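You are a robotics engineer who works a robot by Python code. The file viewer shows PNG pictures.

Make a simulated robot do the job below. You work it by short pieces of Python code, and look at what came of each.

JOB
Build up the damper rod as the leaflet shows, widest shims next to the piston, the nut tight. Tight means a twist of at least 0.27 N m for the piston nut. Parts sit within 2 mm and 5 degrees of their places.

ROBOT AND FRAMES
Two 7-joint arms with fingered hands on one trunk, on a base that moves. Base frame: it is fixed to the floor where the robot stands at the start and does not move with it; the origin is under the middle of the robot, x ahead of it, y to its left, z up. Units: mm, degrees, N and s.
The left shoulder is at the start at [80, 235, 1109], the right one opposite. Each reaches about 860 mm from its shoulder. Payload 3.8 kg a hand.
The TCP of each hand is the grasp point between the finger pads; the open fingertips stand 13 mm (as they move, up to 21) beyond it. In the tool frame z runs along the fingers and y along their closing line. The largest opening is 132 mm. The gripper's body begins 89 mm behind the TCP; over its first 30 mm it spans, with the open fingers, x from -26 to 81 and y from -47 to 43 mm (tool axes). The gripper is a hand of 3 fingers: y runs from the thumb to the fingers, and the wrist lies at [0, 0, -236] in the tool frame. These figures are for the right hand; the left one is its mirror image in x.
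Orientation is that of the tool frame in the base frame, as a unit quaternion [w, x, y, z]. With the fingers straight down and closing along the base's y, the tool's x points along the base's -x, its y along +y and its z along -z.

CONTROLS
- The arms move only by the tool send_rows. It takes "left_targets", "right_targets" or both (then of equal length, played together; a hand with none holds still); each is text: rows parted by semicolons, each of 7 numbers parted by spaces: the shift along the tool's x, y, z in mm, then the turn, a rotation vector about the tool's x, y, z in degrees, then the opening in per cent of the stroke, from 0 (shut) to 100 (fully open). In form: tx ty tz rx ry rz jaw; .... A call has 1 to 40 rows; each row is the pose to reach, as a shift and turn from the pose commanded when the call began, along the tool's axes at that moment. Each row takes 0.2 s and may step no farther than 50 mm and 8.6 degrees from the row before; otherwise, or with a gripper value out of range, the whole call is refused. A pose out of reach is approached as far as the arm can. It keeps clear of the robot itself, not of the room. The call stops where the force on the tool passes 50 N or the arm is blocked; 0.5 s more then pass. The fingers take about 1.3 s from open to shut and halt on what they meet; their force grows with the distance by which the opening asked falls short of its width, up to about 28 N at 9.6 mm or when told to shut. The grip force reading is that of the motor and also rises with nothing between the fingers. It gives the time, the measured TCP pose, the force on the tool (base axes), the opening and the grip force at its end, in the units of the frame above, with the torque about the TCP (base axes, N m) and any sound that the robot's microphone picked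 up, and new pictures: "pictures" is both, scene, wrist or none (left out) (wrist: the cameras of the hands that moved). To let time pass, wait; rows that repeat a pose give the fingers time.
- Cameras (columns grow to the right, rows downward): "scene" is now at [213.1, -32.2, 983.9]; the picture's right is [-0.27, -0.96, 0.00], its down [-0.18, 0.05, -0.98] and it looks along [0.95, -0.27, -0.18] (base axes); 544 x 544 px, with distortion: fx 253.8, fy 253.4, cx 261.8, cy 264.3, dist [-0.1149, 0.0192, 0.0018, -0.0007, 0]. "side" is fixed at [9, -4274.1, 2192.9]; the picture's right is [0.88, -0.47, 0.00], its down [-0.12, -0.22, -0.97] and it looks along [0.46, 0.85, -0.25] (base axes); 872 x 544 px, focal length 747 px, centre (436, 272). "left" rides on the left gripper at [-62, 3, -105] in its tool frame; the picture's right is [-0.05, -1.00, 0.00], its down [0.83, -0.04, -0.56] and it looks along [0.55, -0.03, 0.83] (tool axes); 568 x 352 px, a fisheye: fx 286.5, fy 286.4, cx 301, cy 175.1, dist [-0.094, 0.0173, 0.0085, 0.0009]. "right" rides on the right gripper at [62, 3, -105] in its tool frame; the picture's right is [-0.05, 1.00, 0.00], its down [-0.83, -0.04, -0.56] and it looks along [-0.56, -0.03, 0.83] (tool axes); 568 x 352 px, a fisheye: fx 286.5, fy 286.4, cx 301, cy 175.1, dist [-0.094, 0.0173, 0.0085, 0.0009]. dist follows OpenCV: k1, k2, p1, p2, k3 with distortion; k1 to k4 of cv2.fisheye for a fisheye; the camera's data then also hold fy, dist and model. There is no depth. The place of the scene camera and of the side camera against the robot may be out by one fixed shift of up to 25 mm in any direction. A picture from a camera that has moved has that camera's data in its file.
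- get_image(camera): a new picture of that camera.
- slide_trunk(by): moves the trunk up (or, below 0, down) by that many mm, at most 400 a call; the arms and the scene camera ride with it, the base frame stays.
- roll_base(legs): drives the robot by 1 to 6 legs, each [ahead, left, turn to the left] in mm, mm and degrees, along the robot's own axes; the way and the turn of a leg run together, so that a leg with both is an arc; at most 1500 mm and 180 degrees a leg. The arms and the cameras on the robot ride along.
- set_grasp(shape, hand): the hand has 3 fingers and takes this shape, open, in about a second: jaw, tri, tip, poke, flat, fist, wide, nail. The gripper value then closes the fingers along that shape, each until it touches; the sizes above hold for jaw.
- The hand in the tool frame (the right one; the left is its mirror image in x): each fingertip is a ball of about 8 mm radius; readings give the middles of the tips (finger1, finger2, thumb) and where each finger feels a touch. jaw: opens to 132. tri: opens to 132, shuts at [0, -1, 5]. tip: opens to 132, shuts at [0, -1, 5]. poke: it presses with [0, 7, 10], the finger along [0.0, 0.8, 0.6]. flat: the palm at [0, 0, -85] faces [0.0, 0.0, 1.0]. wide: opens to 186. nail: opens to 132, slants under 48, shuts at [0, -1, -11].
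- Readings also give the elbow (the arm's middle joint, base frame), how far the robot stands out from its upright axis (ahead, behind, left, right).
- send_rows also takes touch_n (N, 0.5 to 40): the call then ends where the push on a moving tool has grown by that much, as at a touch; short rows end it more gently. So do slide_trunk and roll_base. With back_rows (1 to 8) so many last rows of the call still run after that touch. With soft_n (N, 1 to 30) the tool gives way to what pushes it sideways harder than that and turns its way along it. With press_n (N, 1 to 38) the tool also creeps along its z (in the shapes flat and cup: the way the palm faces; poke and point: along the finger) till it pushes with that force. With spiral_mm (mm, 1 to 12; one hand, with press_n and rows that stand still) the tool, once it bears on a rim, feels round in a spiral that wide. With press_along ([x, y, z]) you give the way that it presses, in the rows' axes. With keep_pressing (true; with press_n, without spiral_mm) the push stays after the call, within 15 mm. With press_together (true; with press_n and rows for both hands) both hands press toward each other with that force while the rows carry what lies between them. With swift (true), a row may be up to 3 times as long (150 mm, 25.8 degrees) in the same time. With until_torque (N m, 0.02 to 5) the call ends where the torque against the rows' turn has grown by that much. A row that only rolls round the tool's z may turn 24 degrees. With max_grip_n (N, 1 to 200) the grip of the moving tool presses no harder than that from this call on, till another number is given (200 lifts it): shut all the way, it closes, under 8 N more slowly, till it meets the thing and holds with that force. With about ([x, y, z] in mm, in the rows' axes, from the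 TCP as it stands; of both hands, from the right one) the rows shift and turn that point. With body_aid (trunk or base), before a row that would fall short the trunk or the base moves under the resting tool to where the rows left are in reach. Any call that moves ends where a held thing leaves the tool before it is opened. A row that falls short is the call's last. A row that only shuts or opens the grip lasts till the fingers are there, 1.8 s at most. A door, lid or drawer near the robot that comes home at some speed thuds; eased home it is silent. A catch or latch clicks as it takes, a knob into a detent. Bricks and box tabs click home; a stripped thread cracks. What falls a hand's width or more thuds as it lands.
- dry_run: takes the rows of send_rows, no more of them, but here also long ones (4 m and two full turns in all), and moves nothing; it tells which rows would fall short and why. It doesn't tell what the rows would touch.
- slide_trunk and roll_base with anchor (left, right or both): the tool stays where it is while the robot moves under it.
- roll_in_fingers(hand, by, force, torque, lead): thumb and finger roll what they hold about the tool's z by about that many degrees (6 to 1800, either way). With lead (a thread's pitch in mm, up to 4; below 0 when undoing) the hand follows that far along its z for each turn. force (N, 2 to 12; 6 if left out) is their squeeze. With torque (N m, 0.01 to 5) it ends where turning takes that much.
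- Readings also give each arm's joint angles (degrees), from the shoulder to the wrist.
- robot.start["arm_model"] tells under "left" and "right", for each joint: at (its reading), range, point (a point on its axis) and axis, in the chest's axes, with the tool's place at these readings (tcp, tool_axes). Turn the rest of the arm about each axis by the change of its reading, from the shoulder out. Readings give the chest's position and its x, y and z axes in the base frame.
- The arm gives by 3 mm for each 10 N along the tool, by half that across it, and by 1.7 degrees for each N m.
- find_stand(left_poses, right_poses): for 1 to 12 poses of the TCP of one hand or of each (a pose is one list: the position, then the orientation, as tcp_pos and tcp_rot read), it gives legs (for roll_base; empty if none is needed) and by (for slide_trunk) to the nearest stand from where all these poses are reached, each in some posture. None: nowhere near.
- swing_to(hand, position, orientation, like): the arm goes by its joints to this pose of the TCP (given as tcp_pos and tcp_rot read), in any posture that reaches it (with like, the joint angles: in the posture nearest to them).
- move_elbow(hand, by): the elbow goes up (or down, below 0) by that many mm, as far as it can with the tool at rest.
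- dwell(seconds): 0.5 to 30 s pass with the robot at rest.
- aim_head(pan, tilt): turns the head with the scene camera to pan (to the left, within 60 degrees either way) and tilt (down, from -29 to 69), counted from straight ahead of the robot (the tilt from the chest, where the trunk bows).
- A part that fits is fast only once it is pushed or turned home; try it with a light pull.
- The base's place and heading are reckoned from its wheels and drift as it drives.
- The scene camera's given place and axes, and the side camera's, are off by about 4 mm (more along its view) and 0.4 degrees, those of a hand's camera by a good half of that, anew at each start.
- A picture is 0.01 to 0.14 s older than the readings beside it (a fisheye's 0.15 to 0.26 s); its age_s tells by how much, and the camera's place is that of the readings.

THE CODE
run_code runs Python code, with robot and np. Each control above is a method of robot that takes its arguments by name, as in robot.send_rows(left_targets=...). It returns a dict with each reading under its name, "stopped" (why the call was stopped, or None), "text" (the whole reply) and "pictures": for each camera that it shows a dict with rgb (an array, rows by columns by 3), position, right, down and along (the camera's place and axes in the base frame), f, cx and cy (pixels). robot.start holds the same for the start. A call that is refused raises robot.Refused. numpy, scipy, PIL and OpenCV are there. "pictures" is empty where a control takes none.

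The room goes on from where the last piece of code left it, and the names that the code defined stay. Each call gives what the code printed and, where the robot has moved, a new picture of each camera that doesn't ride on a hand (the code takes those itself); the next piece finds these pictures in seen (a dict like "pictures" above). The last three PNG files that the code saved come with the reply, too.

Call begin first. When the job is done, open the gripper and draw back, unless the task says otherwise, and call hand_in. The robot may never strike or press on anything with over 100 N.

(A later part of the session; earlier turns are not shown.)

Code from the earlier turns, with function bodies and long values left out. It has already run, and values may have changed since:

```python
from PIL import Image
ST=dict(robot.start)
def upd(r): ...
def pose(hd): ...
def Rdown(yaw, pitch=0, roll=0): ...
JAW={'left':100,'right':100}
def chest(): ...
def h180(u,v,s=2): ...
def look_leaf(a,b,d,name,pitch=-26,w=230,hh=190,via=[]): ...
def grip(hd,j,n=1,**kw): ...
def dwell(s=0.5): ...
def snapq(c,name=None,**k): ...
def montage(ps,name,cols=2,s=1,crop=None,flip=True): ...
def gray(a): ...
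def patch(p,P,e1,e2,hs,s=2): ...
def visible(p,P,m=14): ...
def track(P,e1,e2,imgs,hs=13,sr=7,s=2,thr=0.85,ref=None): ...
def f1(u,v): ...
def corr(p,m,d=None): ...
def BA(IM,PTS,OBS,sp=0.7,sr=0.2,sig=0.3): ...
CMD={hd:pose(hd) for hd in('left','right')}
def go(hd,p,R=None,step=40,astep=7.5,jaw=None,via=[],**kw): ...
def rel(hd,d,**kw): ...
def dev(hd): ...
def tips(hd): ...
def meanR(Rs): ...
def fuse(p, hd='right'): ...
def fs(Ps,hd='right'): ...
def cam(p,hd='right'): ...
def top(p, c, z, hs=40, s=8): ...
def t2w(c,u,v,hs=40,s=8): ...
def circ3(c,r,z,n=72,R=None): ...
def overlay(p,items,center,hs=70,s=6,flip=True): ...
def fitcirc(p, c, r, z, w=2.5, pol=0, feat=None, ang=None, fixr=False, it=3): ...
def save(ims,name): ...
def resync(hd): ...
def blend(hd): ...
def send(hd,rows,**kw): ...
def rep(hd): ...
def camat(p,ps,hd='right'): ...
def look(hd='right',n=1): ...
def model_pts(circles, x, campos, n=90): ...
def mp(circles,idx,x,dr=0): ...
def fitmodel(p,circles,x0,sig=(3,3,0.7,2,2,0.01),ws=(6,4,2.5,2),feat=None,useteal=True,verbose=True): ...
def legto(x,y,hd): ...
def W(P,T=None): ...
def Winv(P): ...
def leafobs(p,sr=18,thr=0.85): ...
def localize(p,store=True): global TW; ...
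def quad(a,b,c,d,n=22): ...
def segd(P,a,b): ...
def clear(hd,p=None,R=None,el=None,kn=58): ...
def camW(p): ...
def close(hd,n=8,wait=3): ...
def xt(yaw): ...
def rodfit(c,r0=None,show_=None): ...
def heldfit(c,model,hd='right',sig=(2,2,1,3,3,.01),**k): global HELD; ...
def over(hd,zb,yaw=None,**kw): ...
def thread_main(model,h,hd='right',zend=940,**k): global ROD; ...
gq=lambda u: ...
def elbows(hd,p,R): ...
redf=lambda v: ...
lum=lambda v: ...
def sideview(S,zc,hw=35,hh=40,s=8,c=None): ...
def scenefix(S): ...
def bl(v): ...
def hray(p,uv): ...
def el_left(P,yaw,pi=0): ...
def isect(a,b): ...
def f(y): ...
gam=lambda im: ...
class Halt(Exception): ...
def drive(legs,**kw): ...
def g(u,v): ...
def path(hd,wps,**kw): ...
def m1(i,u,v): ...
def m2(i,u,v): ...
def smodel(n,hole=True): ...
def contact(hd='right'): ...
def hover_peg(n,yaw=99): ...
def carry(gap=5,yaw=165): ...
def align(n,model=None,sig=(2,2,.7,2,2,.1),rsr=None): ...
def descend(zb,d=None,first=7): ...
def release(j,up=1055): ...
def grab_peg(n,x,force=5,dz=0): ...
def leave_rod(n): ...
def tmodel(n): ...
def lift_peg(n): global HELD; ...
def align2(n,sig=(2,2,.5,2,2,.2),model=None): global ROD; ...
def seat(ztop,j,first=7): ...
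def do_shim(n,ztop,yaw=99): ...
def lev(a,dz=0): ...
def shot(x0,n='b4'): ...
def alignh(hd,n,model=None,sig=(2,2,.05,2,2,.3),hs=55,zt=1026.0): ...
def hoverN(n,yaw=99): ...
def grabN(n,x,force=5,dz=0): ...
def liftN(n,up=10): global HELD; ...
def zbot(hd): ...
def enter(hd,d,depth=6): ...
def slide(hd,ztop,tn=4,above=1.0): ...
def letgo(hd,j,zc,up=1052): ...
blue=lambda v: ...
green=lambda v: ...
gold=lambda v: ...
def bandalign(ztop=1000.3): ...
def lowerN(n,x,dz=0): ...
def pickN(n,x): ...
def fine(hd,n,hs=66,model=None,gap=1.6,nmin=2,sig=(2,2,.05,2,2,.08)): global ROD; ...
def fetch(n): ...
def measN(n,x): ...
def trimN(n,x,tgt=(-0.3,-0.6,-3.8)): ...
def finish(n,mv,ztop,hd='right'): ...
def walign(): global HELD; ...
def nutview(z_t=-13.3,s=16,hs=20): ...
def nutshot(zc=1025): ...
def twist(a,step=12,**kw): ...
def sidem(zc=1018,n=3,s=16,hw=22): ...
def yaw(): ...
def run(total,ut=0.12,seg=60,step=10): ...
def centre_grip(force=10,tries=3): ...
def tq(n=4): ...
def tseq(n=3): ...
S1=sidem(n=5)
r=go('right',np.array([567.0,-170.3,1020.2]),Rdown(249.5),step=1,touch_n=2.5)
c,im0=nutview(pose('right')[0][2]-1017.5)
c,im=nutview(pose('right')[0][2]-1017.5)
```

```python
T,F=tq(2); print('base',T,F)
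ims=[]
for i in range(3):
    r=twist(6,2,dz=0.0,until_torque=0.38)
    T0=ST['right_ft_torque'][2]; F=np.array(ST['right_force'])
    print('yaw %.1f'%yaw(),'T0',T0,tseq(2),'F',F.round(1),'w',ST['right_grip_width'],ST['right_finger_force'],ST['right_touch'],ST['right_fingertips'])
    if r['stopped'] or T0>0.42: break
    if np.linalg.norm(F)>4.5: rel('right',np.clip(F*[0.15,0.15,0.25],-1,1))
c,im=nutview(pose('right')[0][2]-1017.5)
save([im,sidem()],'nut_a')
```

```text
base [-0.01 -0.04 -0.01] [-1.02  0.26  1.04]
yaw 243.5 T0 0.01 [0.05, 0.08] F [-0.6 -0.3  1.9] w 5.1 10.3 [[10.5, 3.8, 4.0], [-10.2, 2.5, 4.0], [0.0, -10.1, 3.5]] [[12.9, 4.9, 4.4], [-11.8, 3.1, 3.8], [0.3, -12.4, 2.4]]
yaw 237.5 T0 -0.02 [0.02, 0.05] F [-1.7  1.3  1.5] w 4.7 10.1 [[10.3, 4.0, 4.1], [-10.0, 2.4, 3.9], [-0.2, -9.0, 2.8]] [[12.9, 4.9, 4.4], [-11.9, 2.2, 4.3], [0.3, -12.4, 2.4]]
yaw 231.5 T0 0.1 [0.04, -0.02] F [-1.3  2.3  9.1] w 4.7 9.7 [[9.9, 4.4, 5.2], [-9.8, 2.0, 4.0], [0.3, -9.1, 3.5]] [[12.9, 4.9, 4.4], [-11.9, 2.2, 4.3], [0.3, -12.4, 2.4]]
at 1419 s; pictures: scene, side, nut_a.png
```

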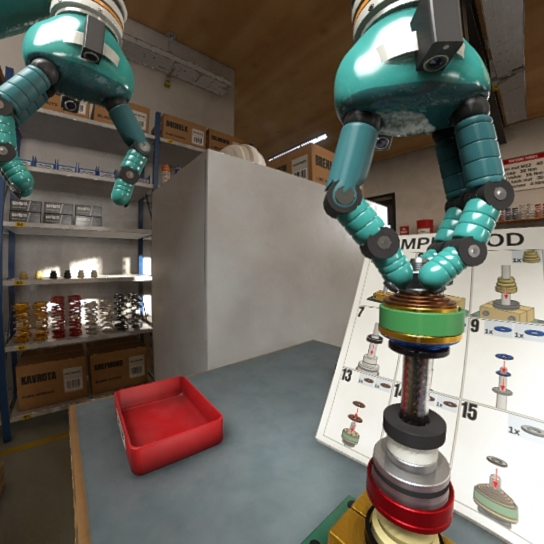

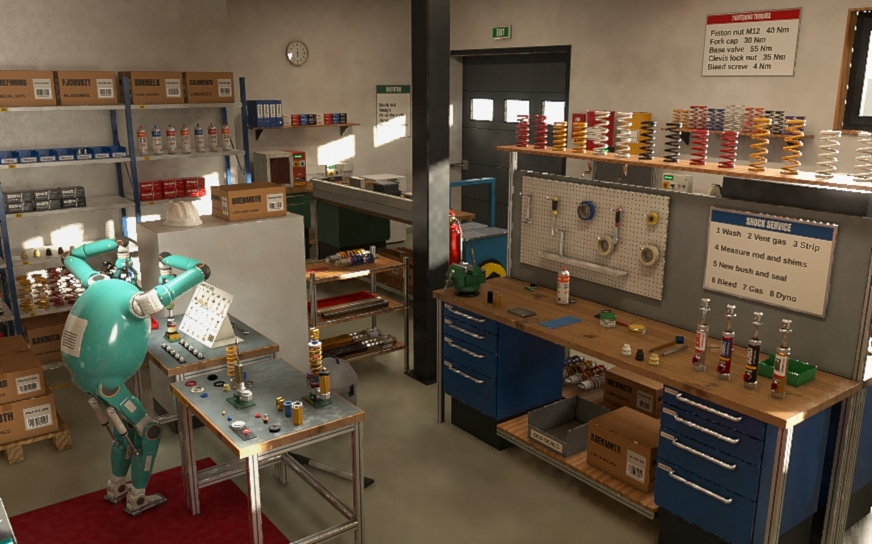

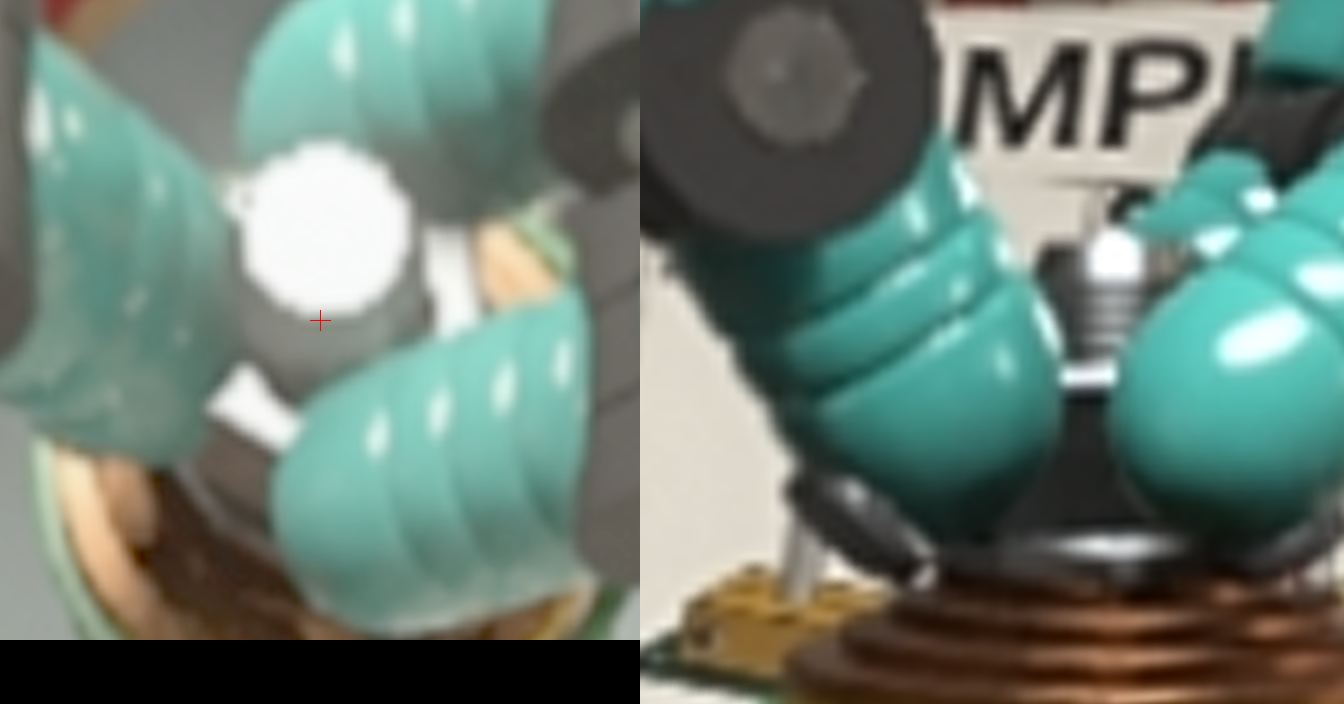

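```python
r=grip('right',28/1.32,n=3); rep('right'); print(r['text'][-600:])
rel('right',[0,0,2.0])
c,im=nutview(pose('right')[0][2]-1017.5)
S2_=sidem(n=5)
save([im,S1,S2_],'nut_a')
```

```text
right t 1420.1 pos [ 566.6 -171.5 1019.7] cmd [ 566.8  -170.56 1020.75] z [-0. -0. -1.] yaw -128.5 F [0.6, 1.0, -0.3] T [-0.01, -0.03, -0.03] w 28.3 gf 0.1 touch None tips [[12.2, 22.7, 4.8], [-12.7, 21.4, 5.4], [-0.3, -22.9, 4.2]] q [123.  28. -69.  98. -75.  95. -20.]
_width: 28.3
right_finger_force: 0.1
right_shape: jaw
right_fingertips: [[12.2, 22.7, 4.8], [-12.7, 21.4, 5.4], [-0.3, -22.9, 4.2]]
right_joint angles: [123.4, 28.4, -68.8, 98.4, -74.6, 95.2, -19.9]
right_elbow: [696.3, -438.6, 1222.3]
right joints allow a turn about the tool's z of: [220.0, -150.0]
trunk travel left (down, up): [-421.0, 61.0]
robot x, y, heading: [263.3, -393.2, 23.1]
stands out: [451.0, 280.0, 616.0, 303.0]
chest position: [284.1, -380.5, 1122.8]
chest axes: [[0.861, 0.366, -0.3531], [-0.3912, 0.9203, 0.0], [0.325, 0.1381, 0.9356]]
head pan, tilt: [36.1, 0.0]
stops so far: 2
at 1421 s; pictures: scene, side
```

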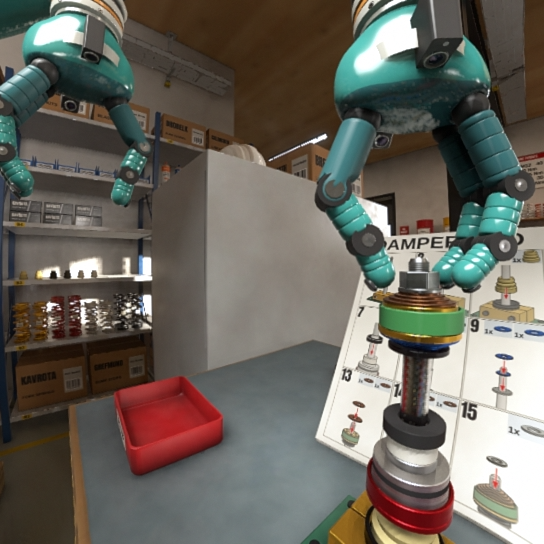

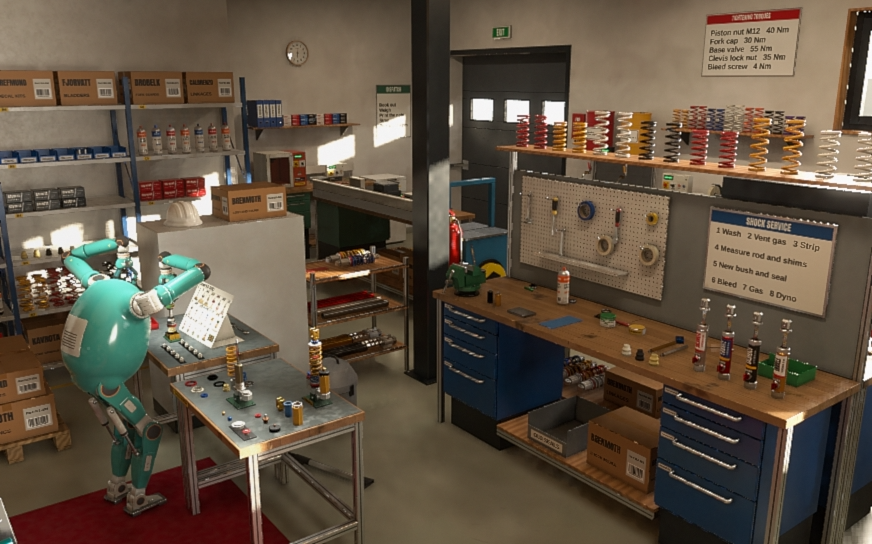

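```python
save([im],'nut_a'); save([S1,S2_],'nut_b')
```

```text
at 1421 s; pictures: nut_a.png, nut_b.png
```

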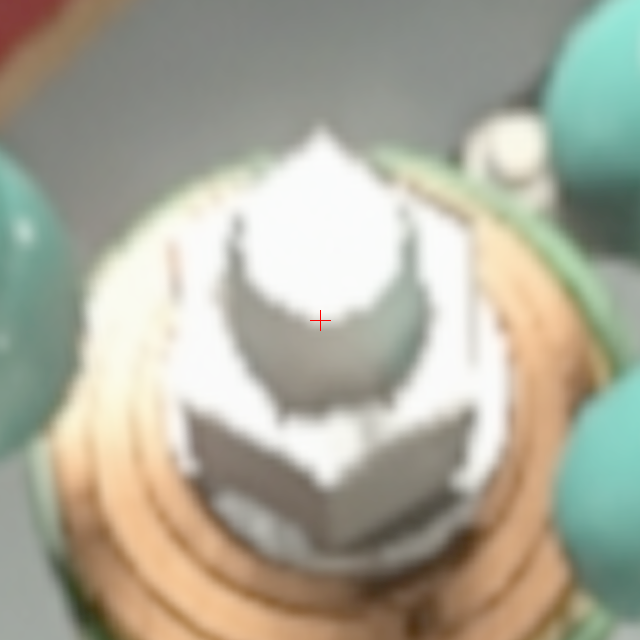

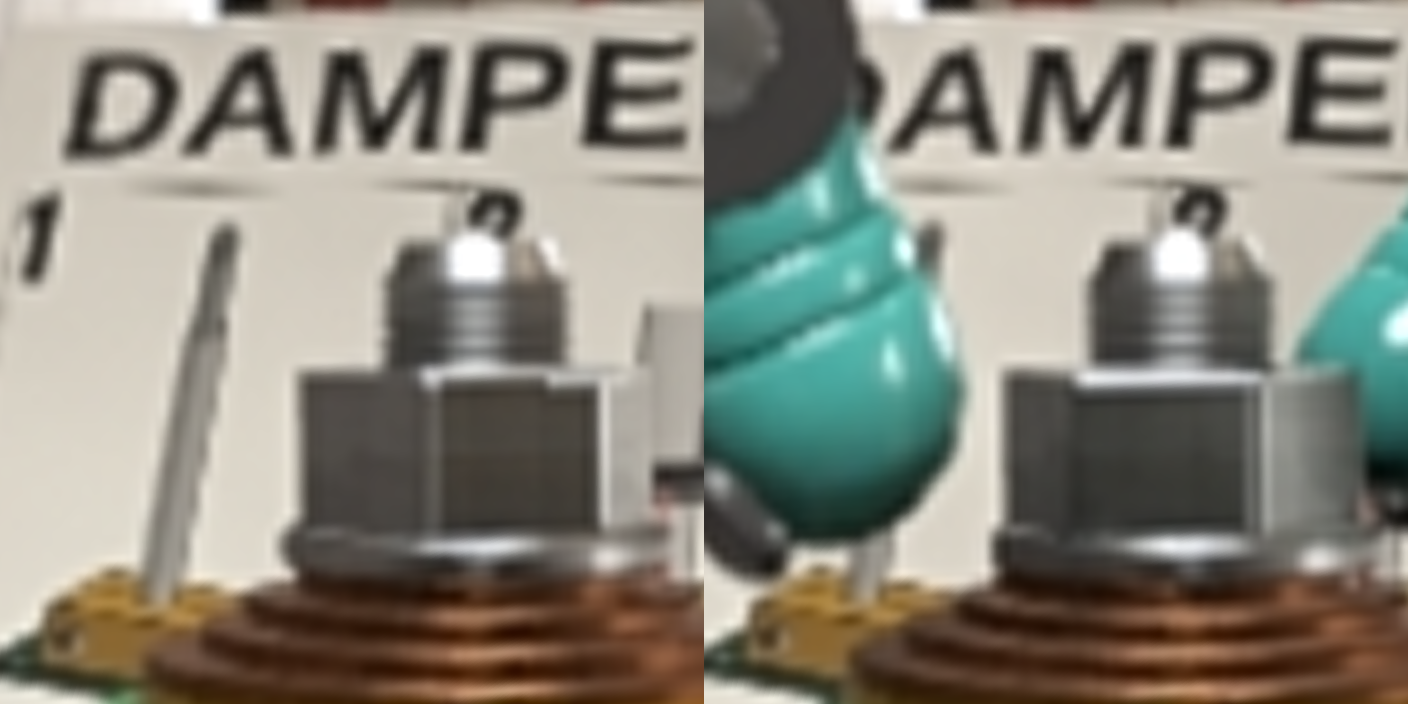

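```python
for f in ['a.png','b.png','c.png']:
    print(f,Image.open(f).size)
save([np.array(Image.open('a.png').convert('RGB'))],'old_a')
save([np.array(Image.open('b.png').convert('RGB'))],'old_b')
save([np.array(Image.open('c.png').convert('RGB'))],'old_c')
```

```text
a.png (1376, 704)
b.png (1376, 704)
c.png (1088, 1088)
at 1421 s; pictures: old_a.png, old_b.png, old_c.png
```

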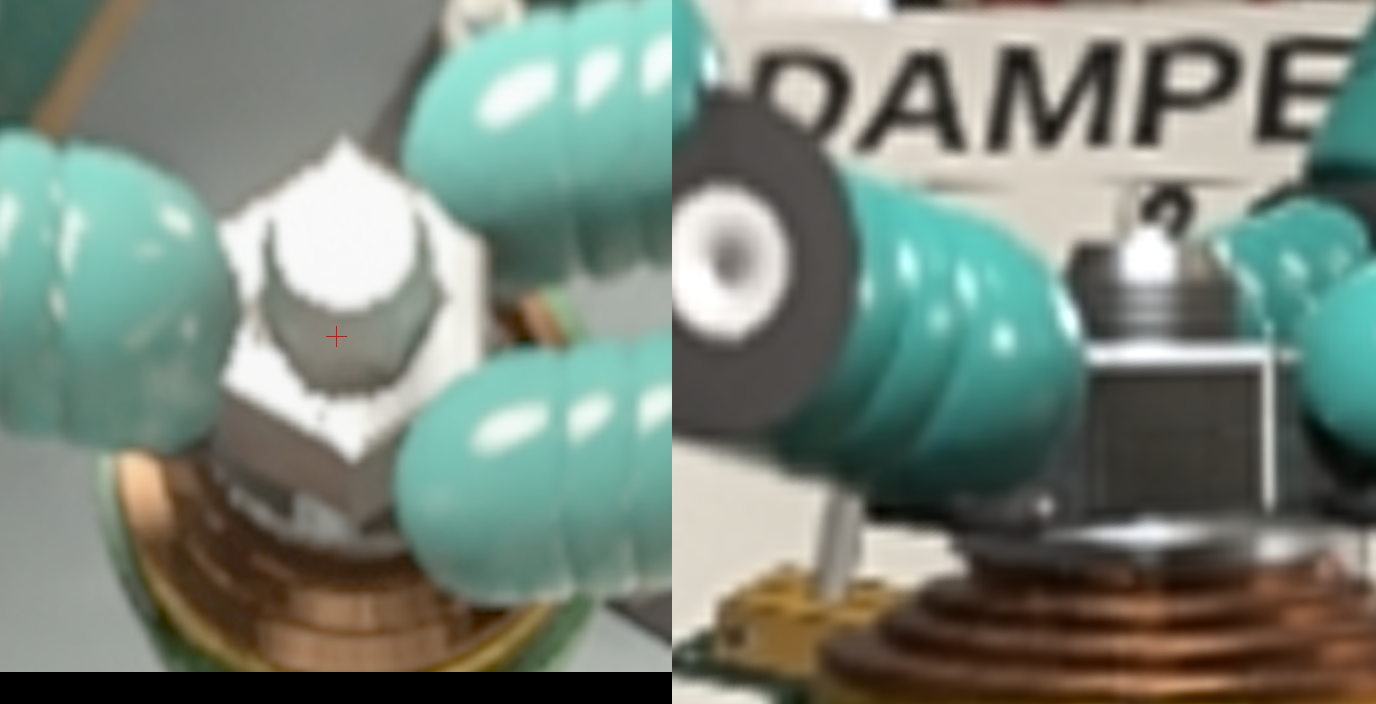

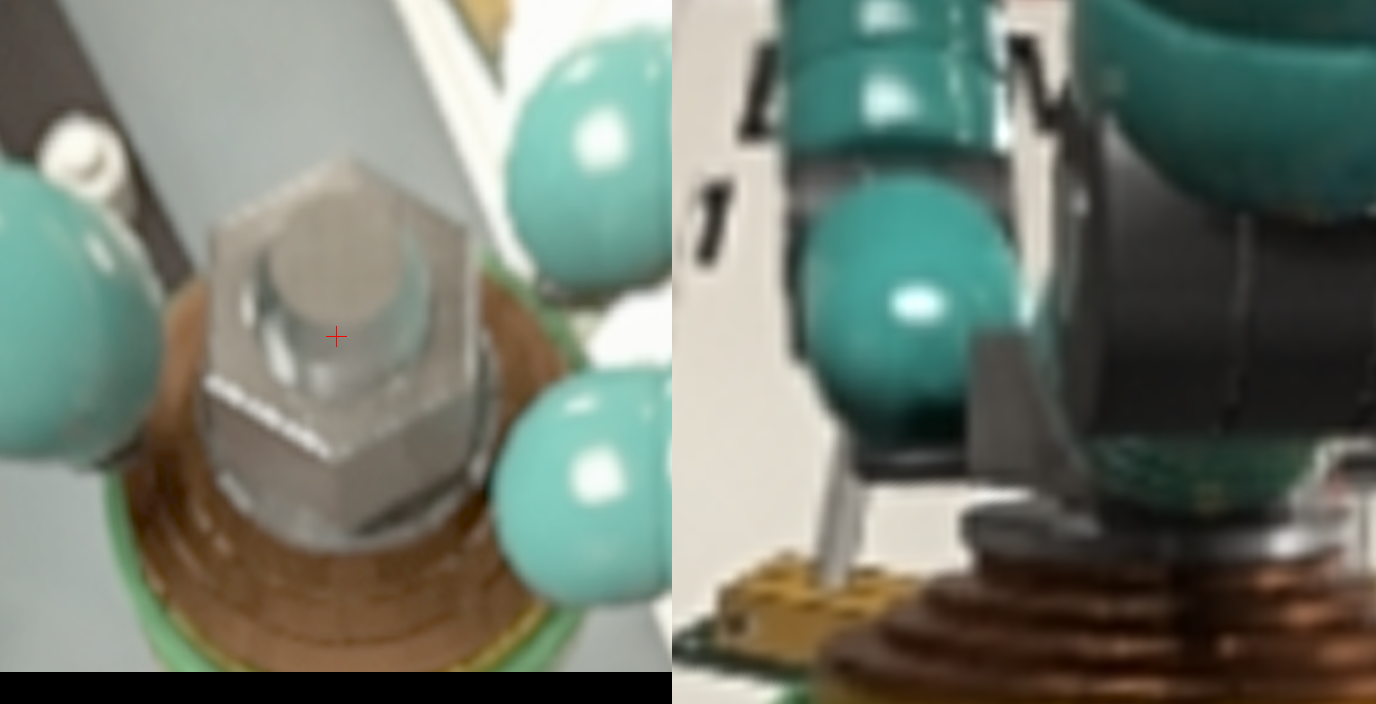

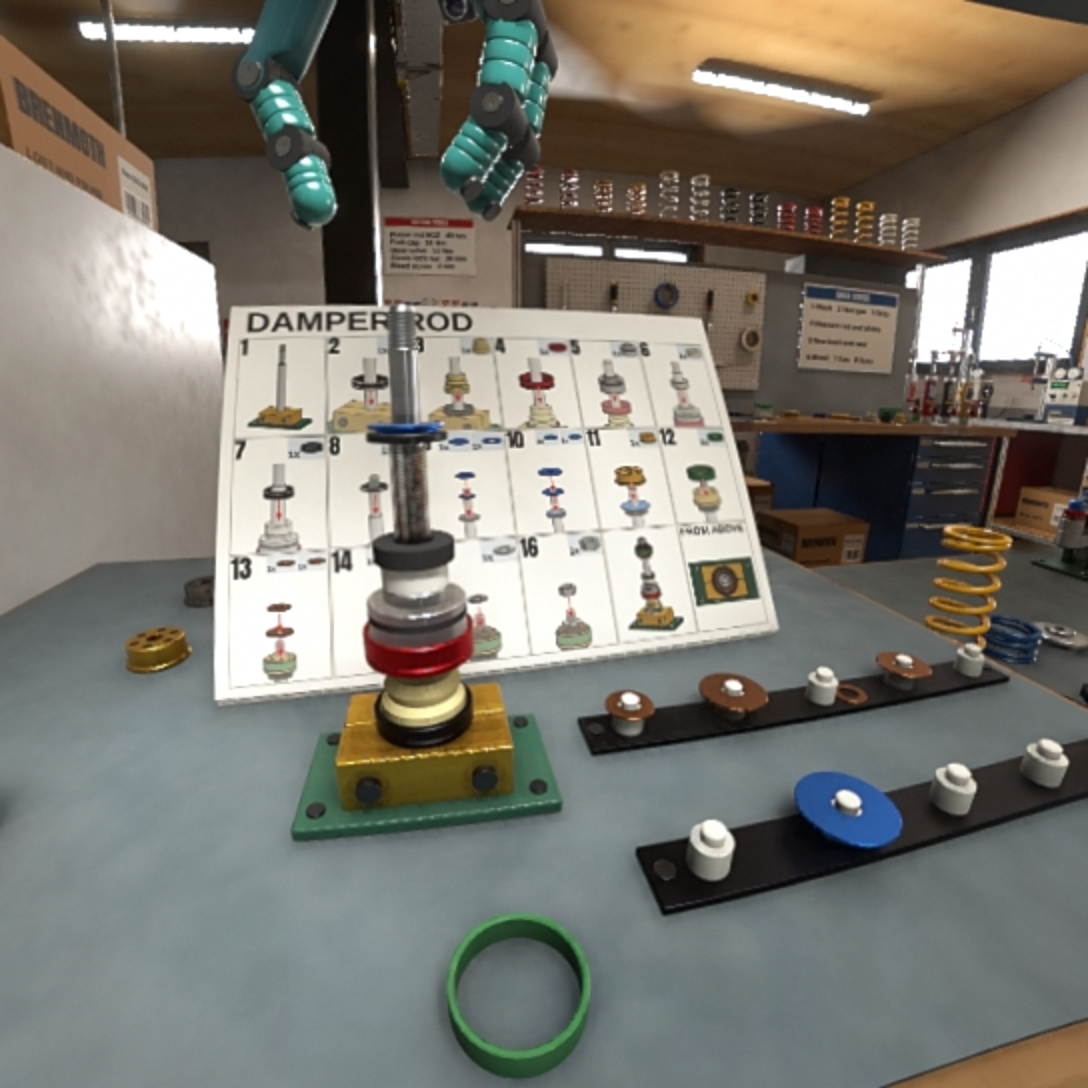

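```python
rep('right')
r=go('right',np.array([567.1,-170.4,1021.2]),Rdown(231.5),step=1,touch_n=2.5); rep('right')
close('right',10,wait=3)
ims=[nutview(pose('right')[0][2]-1017.5)[1]]
for i in range(4):
    r=twist(10,2,dz=0.0,until_torque=0.15)
    T0=ST['right_ft_torque']; F=np.array(ST['right_force'])
    print('yaw %.1f'%yaw(),'T0',T0,tseq(2),'F',F.round(1),'w',ST['right_grip_width'],ST['right_finger_force'],ST['right_touch'],pose('right')[0])
    if r['stopped']: break
    if np.linalg.norm(F)>4.5: rel('right',np.clip(F*[0.1,0.1,0.15],-0.7,0.7))
ims.append(nutview(pose('right')[0][2]-1017.5)[1])
save(ims+[sidem()],'nut_a')
```

```text
right t 1421.1 pos [ 567.  -171.5 1021.4] cmd [ 566.84 -170.74 1022.52] z [-0. -0. -1.] yaw -128.5 F [0.2, -0.2, 0.8] T [-0.03, 0.01, 0.01] w 28.2 gf 0.1 touch None tips [[12.2, 22.7, 4.8], [-12.7, 21.4, 5.4], [-0.3, -22.9, 4.2]] q [124.  28. -69.  98. -74.  95. -20.]
right t 1422.0 pos [ 567.5 -169.8 1019.8] cmd [ 567.17 -170.3  1020.97] z [ 0.  0. -1.] yaw -128.6 F [0.8, 0.1, -0.3] T [0.08, -0.03, 0.01] w 28.2 gf 0.0 touch None tips [[12.0, 22.0, 4.7], [-12.7, 21.4, 5.4], [-0.3, -22.9, 4.2]] q [124.  28. -69.  98. -75.  95. -20.]
right t 1424.4 pos [ 566.6 -169.1 1020.5] cmd [ 567.17 -170.3  1020.97] z [ 0.01  0.   -1.  ] yaw -128.6 F [-1.4, 2.5, 0.1] T [-0.02, -0.03, 0.01] w 6.9 gf 10.2 touch [[8.1, 4.9, 5.4], [-8.4, 8.7, 8.2], [0.3, -7.3, 3.5]] tips [[11.7, 7.2, 4.1], [-12.0, 9.4, 4.1], [0.1, -10.8, 3.2]] q [124.  28. -69.  99. -75.  95. -20.]
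yaw 221.5 T0 [-0.02, 0.0, 0.0] [0.07, -0.01] F [-1.6  3.6 -0.4] w 5.7 10.4 [[9.3, 3.5, 4.3], [-9.2, 5.7, 3.1], [0.2, -8.1, 3.6]] [ 567.1 -169.3 1020.9]
yaw 211.5 T0 [0.16, -0.02, 0.07] [-0.01, 0.03] F [-0.8  3.7  3.8] w 3.7 9.6 [[8.6, 2.9, 3.3], [-9.2, 4.8, 3.5], [0.1, -8.0, 5.0]] [ 565.9 -168.9 1019.4]
yaw 201.5 T0 [0.01, 0.01, 0.04] [0.01, 0.06] F [-0.8  4.1  1. ] w 2.1 9.5 [[9.3, 3.0, 3.8], [-10.0, 6.0, 5.1], [0.6, -7.9, 4.5]] [ 567.8 -167.8 1021.6]
yaw 191.5 T0 [0.55, 0.01, 0.14] [0.0, 0.01] F [0.4 4.  2.5] w 1.7 9.9 [[9.6, 4.0, 4.8], [-9.5, 5.3, 5.2], [0.7, -8.6, 3.9]] [ 567.8 -167.9 1021.5]
at 1437 s; pictures: scene, side, nut_a.png
```

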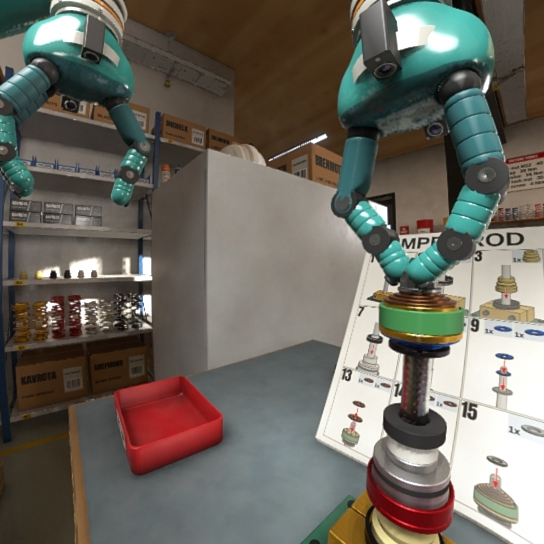

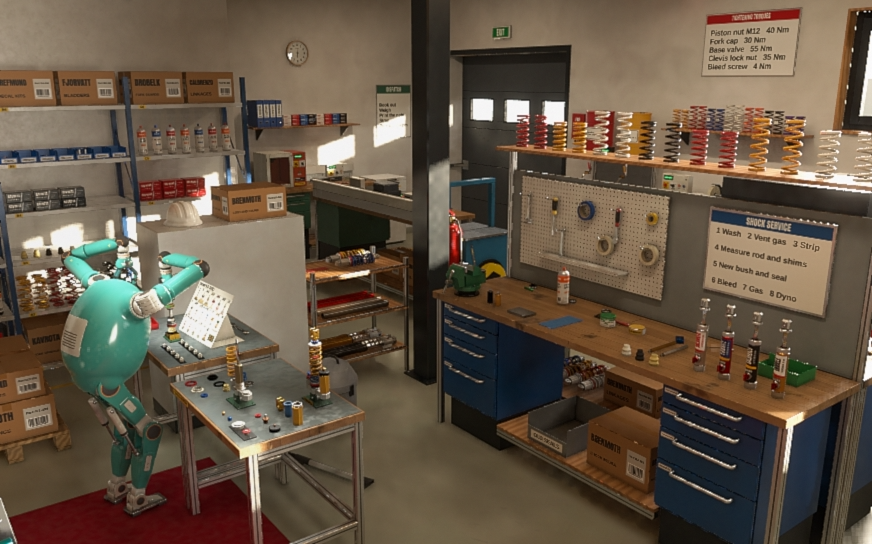

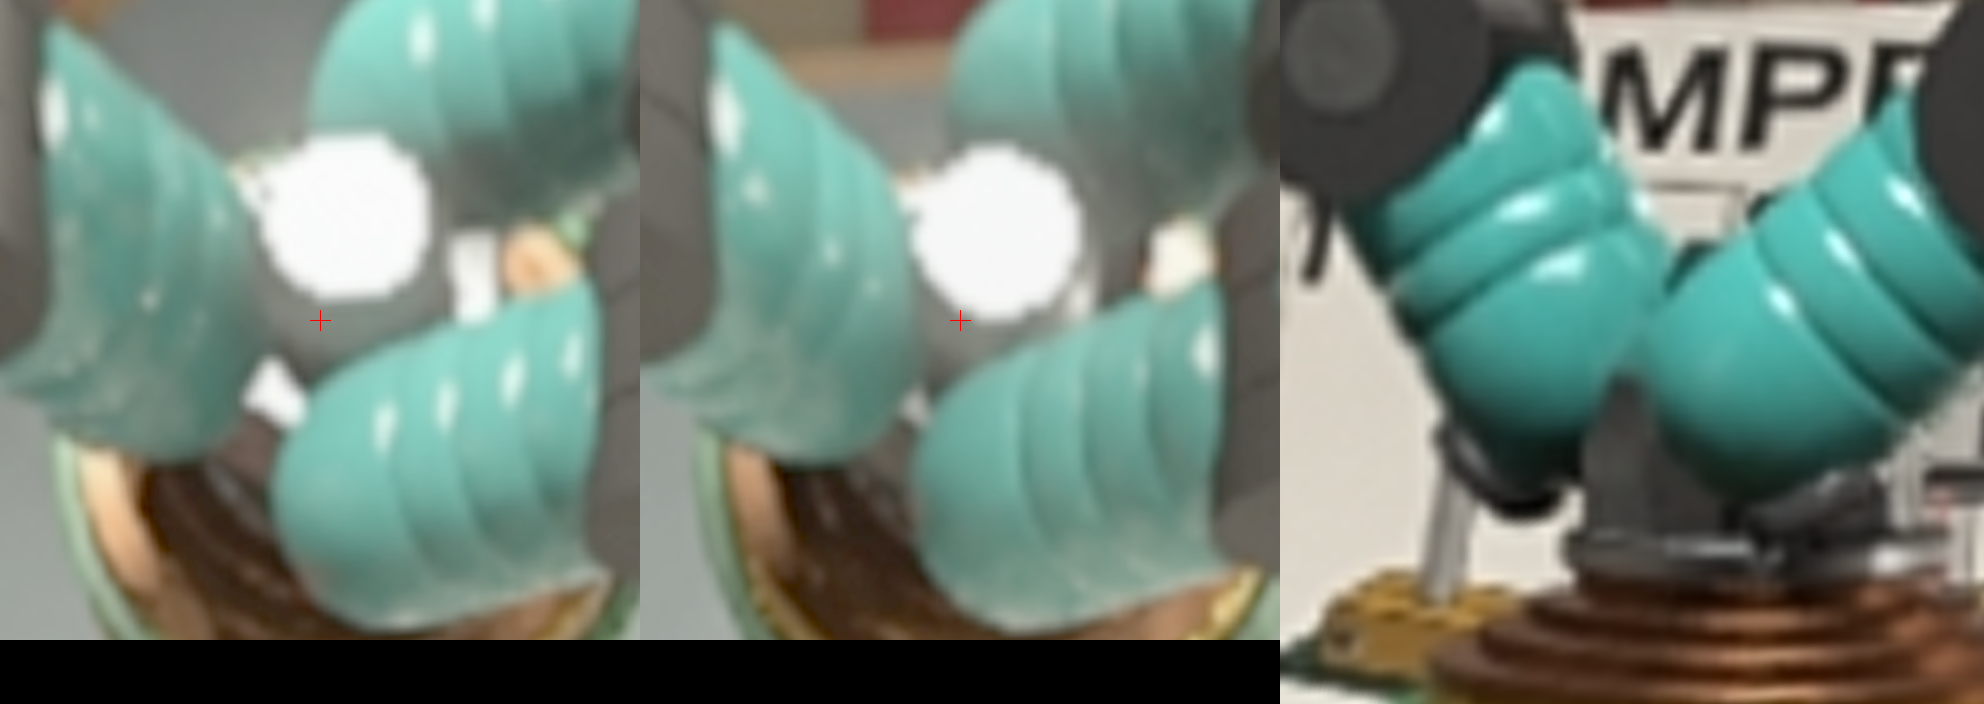

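```python
r=grip('right',28/1.32,n=3); rep('right')
r=go('right',np.array([567.3,-170.4,1026]),Rdown(yaw()),step=2); rep('right')
c,im=nutview(pose('right')[0][2]-1017.5)
S3_=sidem(n=5)
save([im],'nut_a'); save([S2_,S3_],'nut_b')
```

```text
right t 1439.2 pos [ 566.8 -168.5 1022.5] cmd [ 567.13 -169.53 1021.91] z [ 0.01  0.   -1.  ] yaw -168.5 F [0.0, -0.2, 0.6] T [-0.03, -0.02, 0.01] w 28.8 gf 0.1 touch None tips [[12.8, 22.0, 5.2], [-12.0, 22.3, 4.7], [0.2, -22.6, 3.9]] q [127.  30. -73.  98. -72.  92.  19.]
right t 1440.1 pos [ 567.2 -169.  1026.2] cmd [ 567.28 -170.17 1026.03] z [ 0.01  0.   -1.  ] yaw -168.5 F [0.5, 0.1, 0.9] T [-0.01, 0.03, 0.0] w 28.5 gf 0.0 touch None tips [[12.8, 22.0, 5.2], [-12.0, 22.3, 4.7], [0.2, -22.6, 3.9]] q [127.  30. -72.  98. -72.  92.  19.]
at 1441 s; pictures: scene, side, nut_a.png, nut_b.png
```

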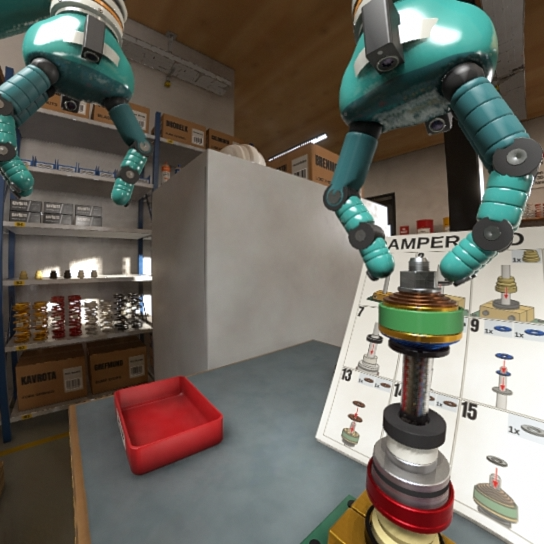

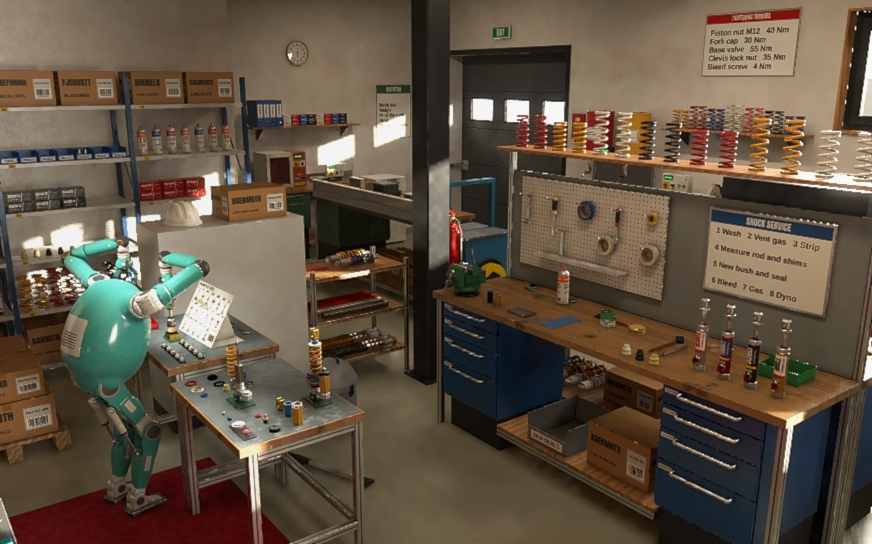

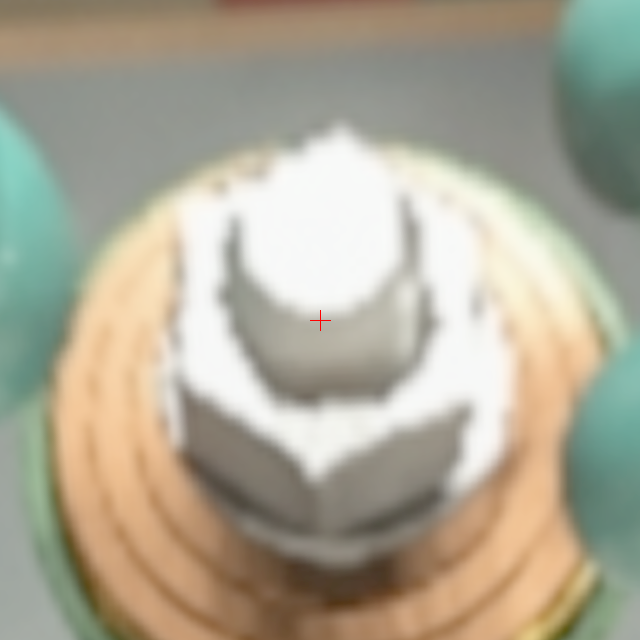

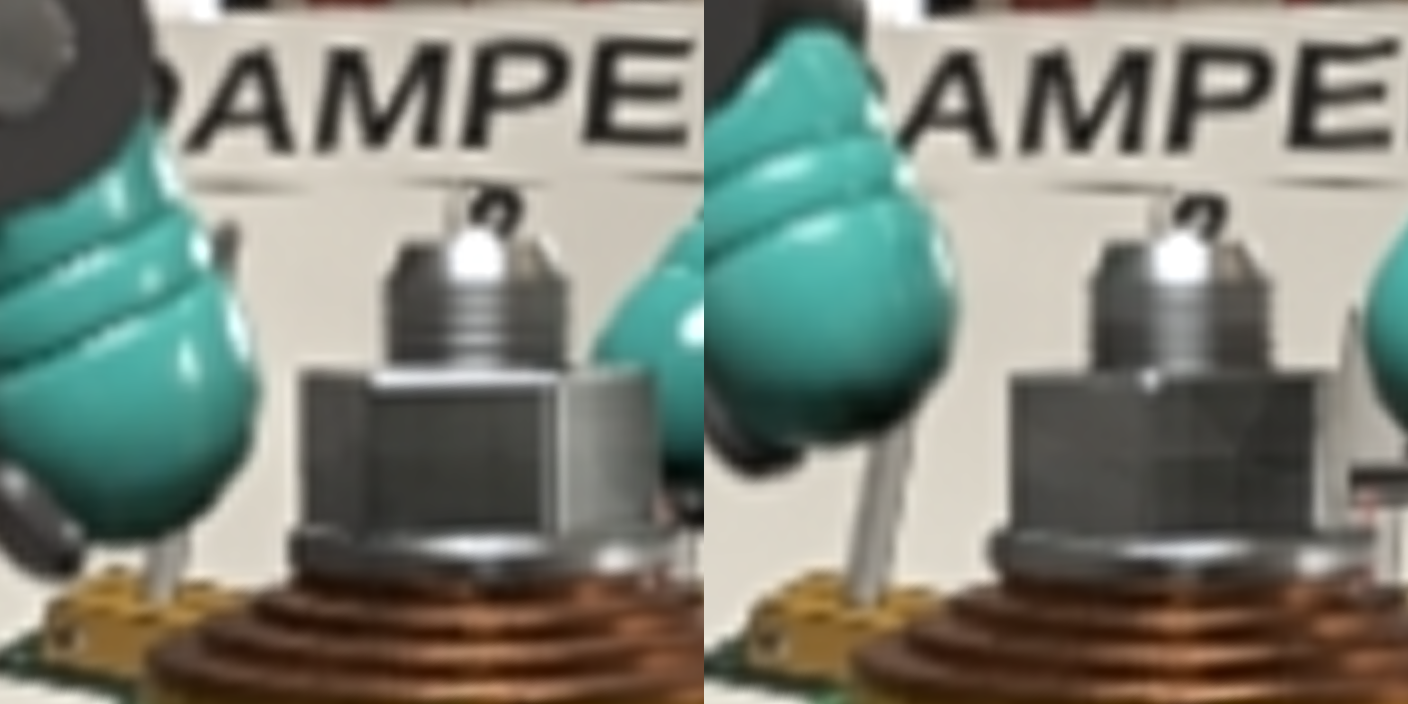

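```python
r=go('right',np.array([567.3,-170.4,1068]),Rdown(255.5),step=10,astep=8); assert not r['stopped']
r=upd(robot.set_grasp(shape='nail',hand='right')); JAW['right']=100
grip('right',28/1.32,n=3); rep('right')
r=go('right',np.array([567.1,-170.4,1016]),Rdown(255.5),step=10); assert not r['stopped']
r=go('right',np.array([567.1,-170.4,1009]),Rdown(255.5),step=2,touch_n=2.5); assert not r['stopped']
rep('right')
r=go('right',np.array([567.1,-170.4,1006.6]),Rdown(255.5),step=1,touch_n=2.5)
rep('right')
c,im=nutview(-11.5)
save([im,sidem()],'nut_a')
```

```text
right t 1446.2 pos [ 568.1 -170.4 1068.2] cmd [ 567.65 -170.4  1068.15] z [ 0. -0. -1.] yaw -104.7 F [0.2, 0.3, 0.4] T [0.0, 0.02, 0.02] w 29.0 gf 0.1 touch None tips [[12.1, 22.3, -11.1], [-12.8, 21.9, -11.1], [0.1, -23.1, -12.4]] q [126.  28. -63.  95. -72. 101. -45.]
right t 1449.0 pos [ 566.5 -170.  1009.6] cmd [ 566.95 -170.3  1009.15] z [ 0. -0. -1.] yaw -104.7 F [-0.6, 0.1, -0.1] T [0.01, -0.02, 0.02] w 29.0 gf 0.0 touch None tips [[12.1, 22.3, -11.1], [-12.8, 21.9, -11.1], [0.1, -23.1, -12.4]] q [120.  27. -67.  99. -78.  97. -43.]
right t 1449.8 pos [ 565.6 -169.6 1006.2] cmd [ 566.8  -170.24 1006.52] z [ 0. -0. -1.] yaw -104.7 F [-0.3, 0.1, -0.4] T [0.03, 0.0, 0.03] w 29.0 gf 0.1 touch None tips [[12.1, 22.3, -11.1], [-12.8, 21.9, -11.1], [0.1, -23.1, -12.4]] q [120.  27. -67.  99. -78.  97. -43.]
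at 1450 s; pictures: scene, side, nut_a.png
```

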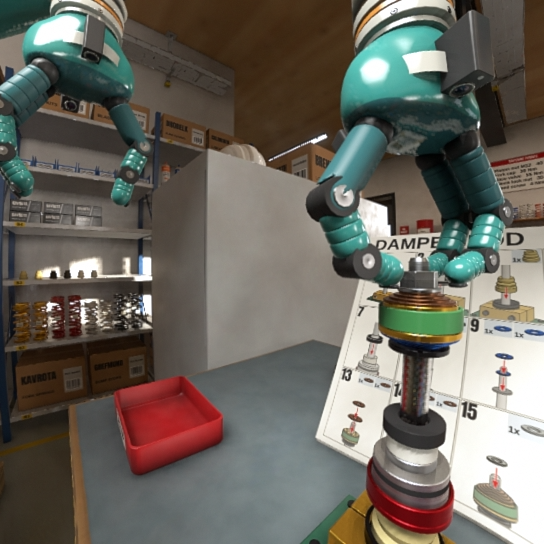

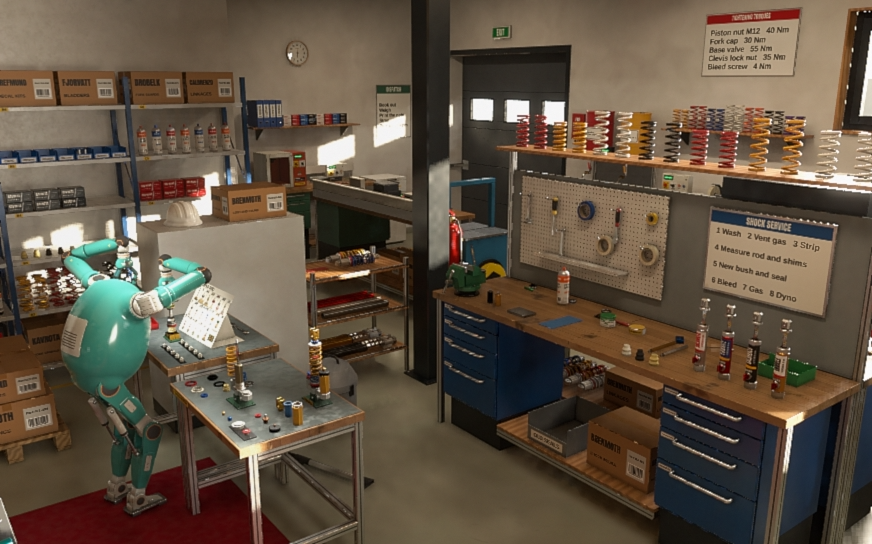

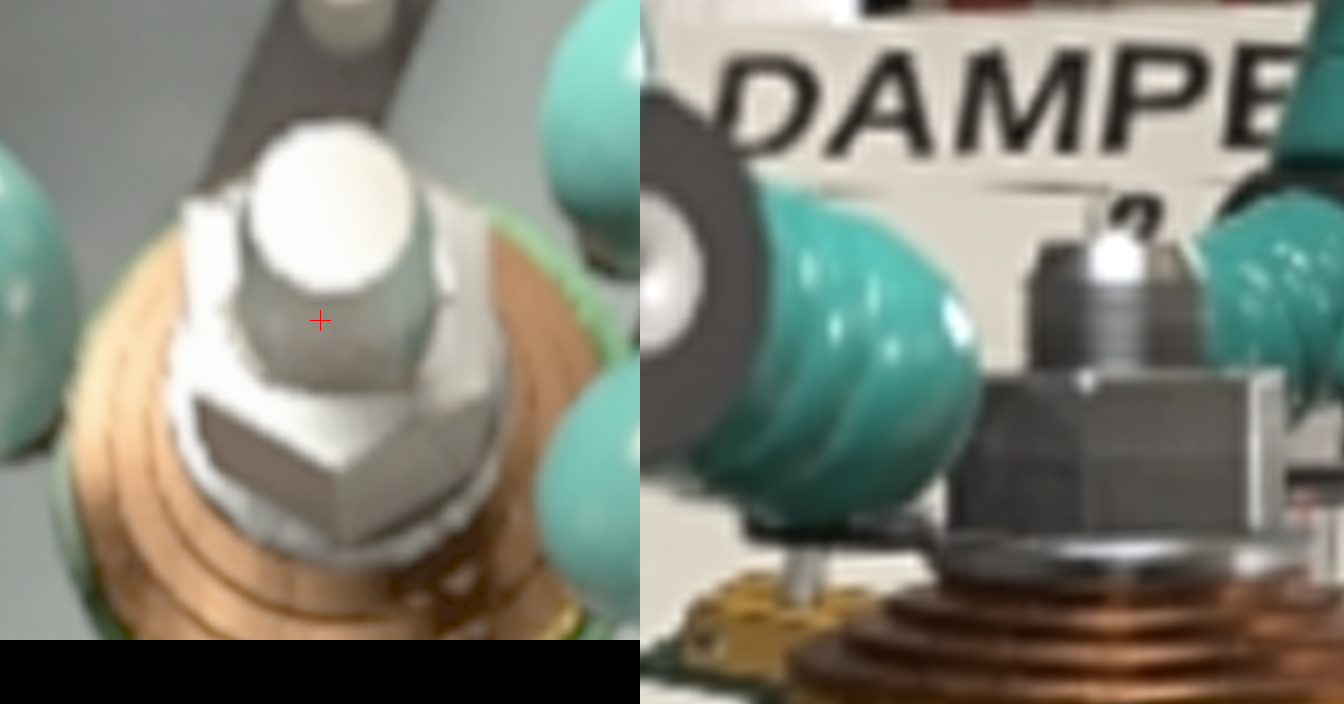

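```python
R=CMD['right'][1]
r=go('right',CMD['right'][0]+0.7*R[:,1]-0.3*R[:,0]+[0,0,0.4],step=1); rep('right')
close('right',14,wait=3)
c,im=nutview(-11.5)
save([im,sidem()],'nut_a')
```

```text
right t 1450.9 pos [ 568.3 -169.9 1006.1] cmd [ 567.55 -170.57 1006.78] z [ 0. -0. -1.] yaw -104.7 F [-0.4, 0.1, 0.1] T [0.0, 0.01, 0.04] w 29.0 gf 0.0 touch None tips [[12.1, 22.3, -11.1], [-12.8, 21.9, -11.1], [0.1, -23.1, -12.4]] q [120.  28. -67. 100. -78.  97. -43.]
right t 1453.1 pos [ 568.4 -170.  1006. ] cmd [ 567.55 -170.57 1006.78] z [ 0.01 -0.   -1.  ] yaw -104.7 F [-0.3, -0.7, -0.2] T [-0.05, -0.07, -0.01] w 9.7 gf 14.4 touch [[7.1, 6.7, -4.9], [-6.9, 6.5, -5.8], [0.3, -10.1, -11.9]] tips [[11.9, 11.7, -12.1], [-11.4, 12.6, -11.5], [-0.5, -16.0, -11.7]] q [120.  28. -67. 100. -78.  97. -43.]
at 1454 s; pictures: scene, side, nut_a.png
```

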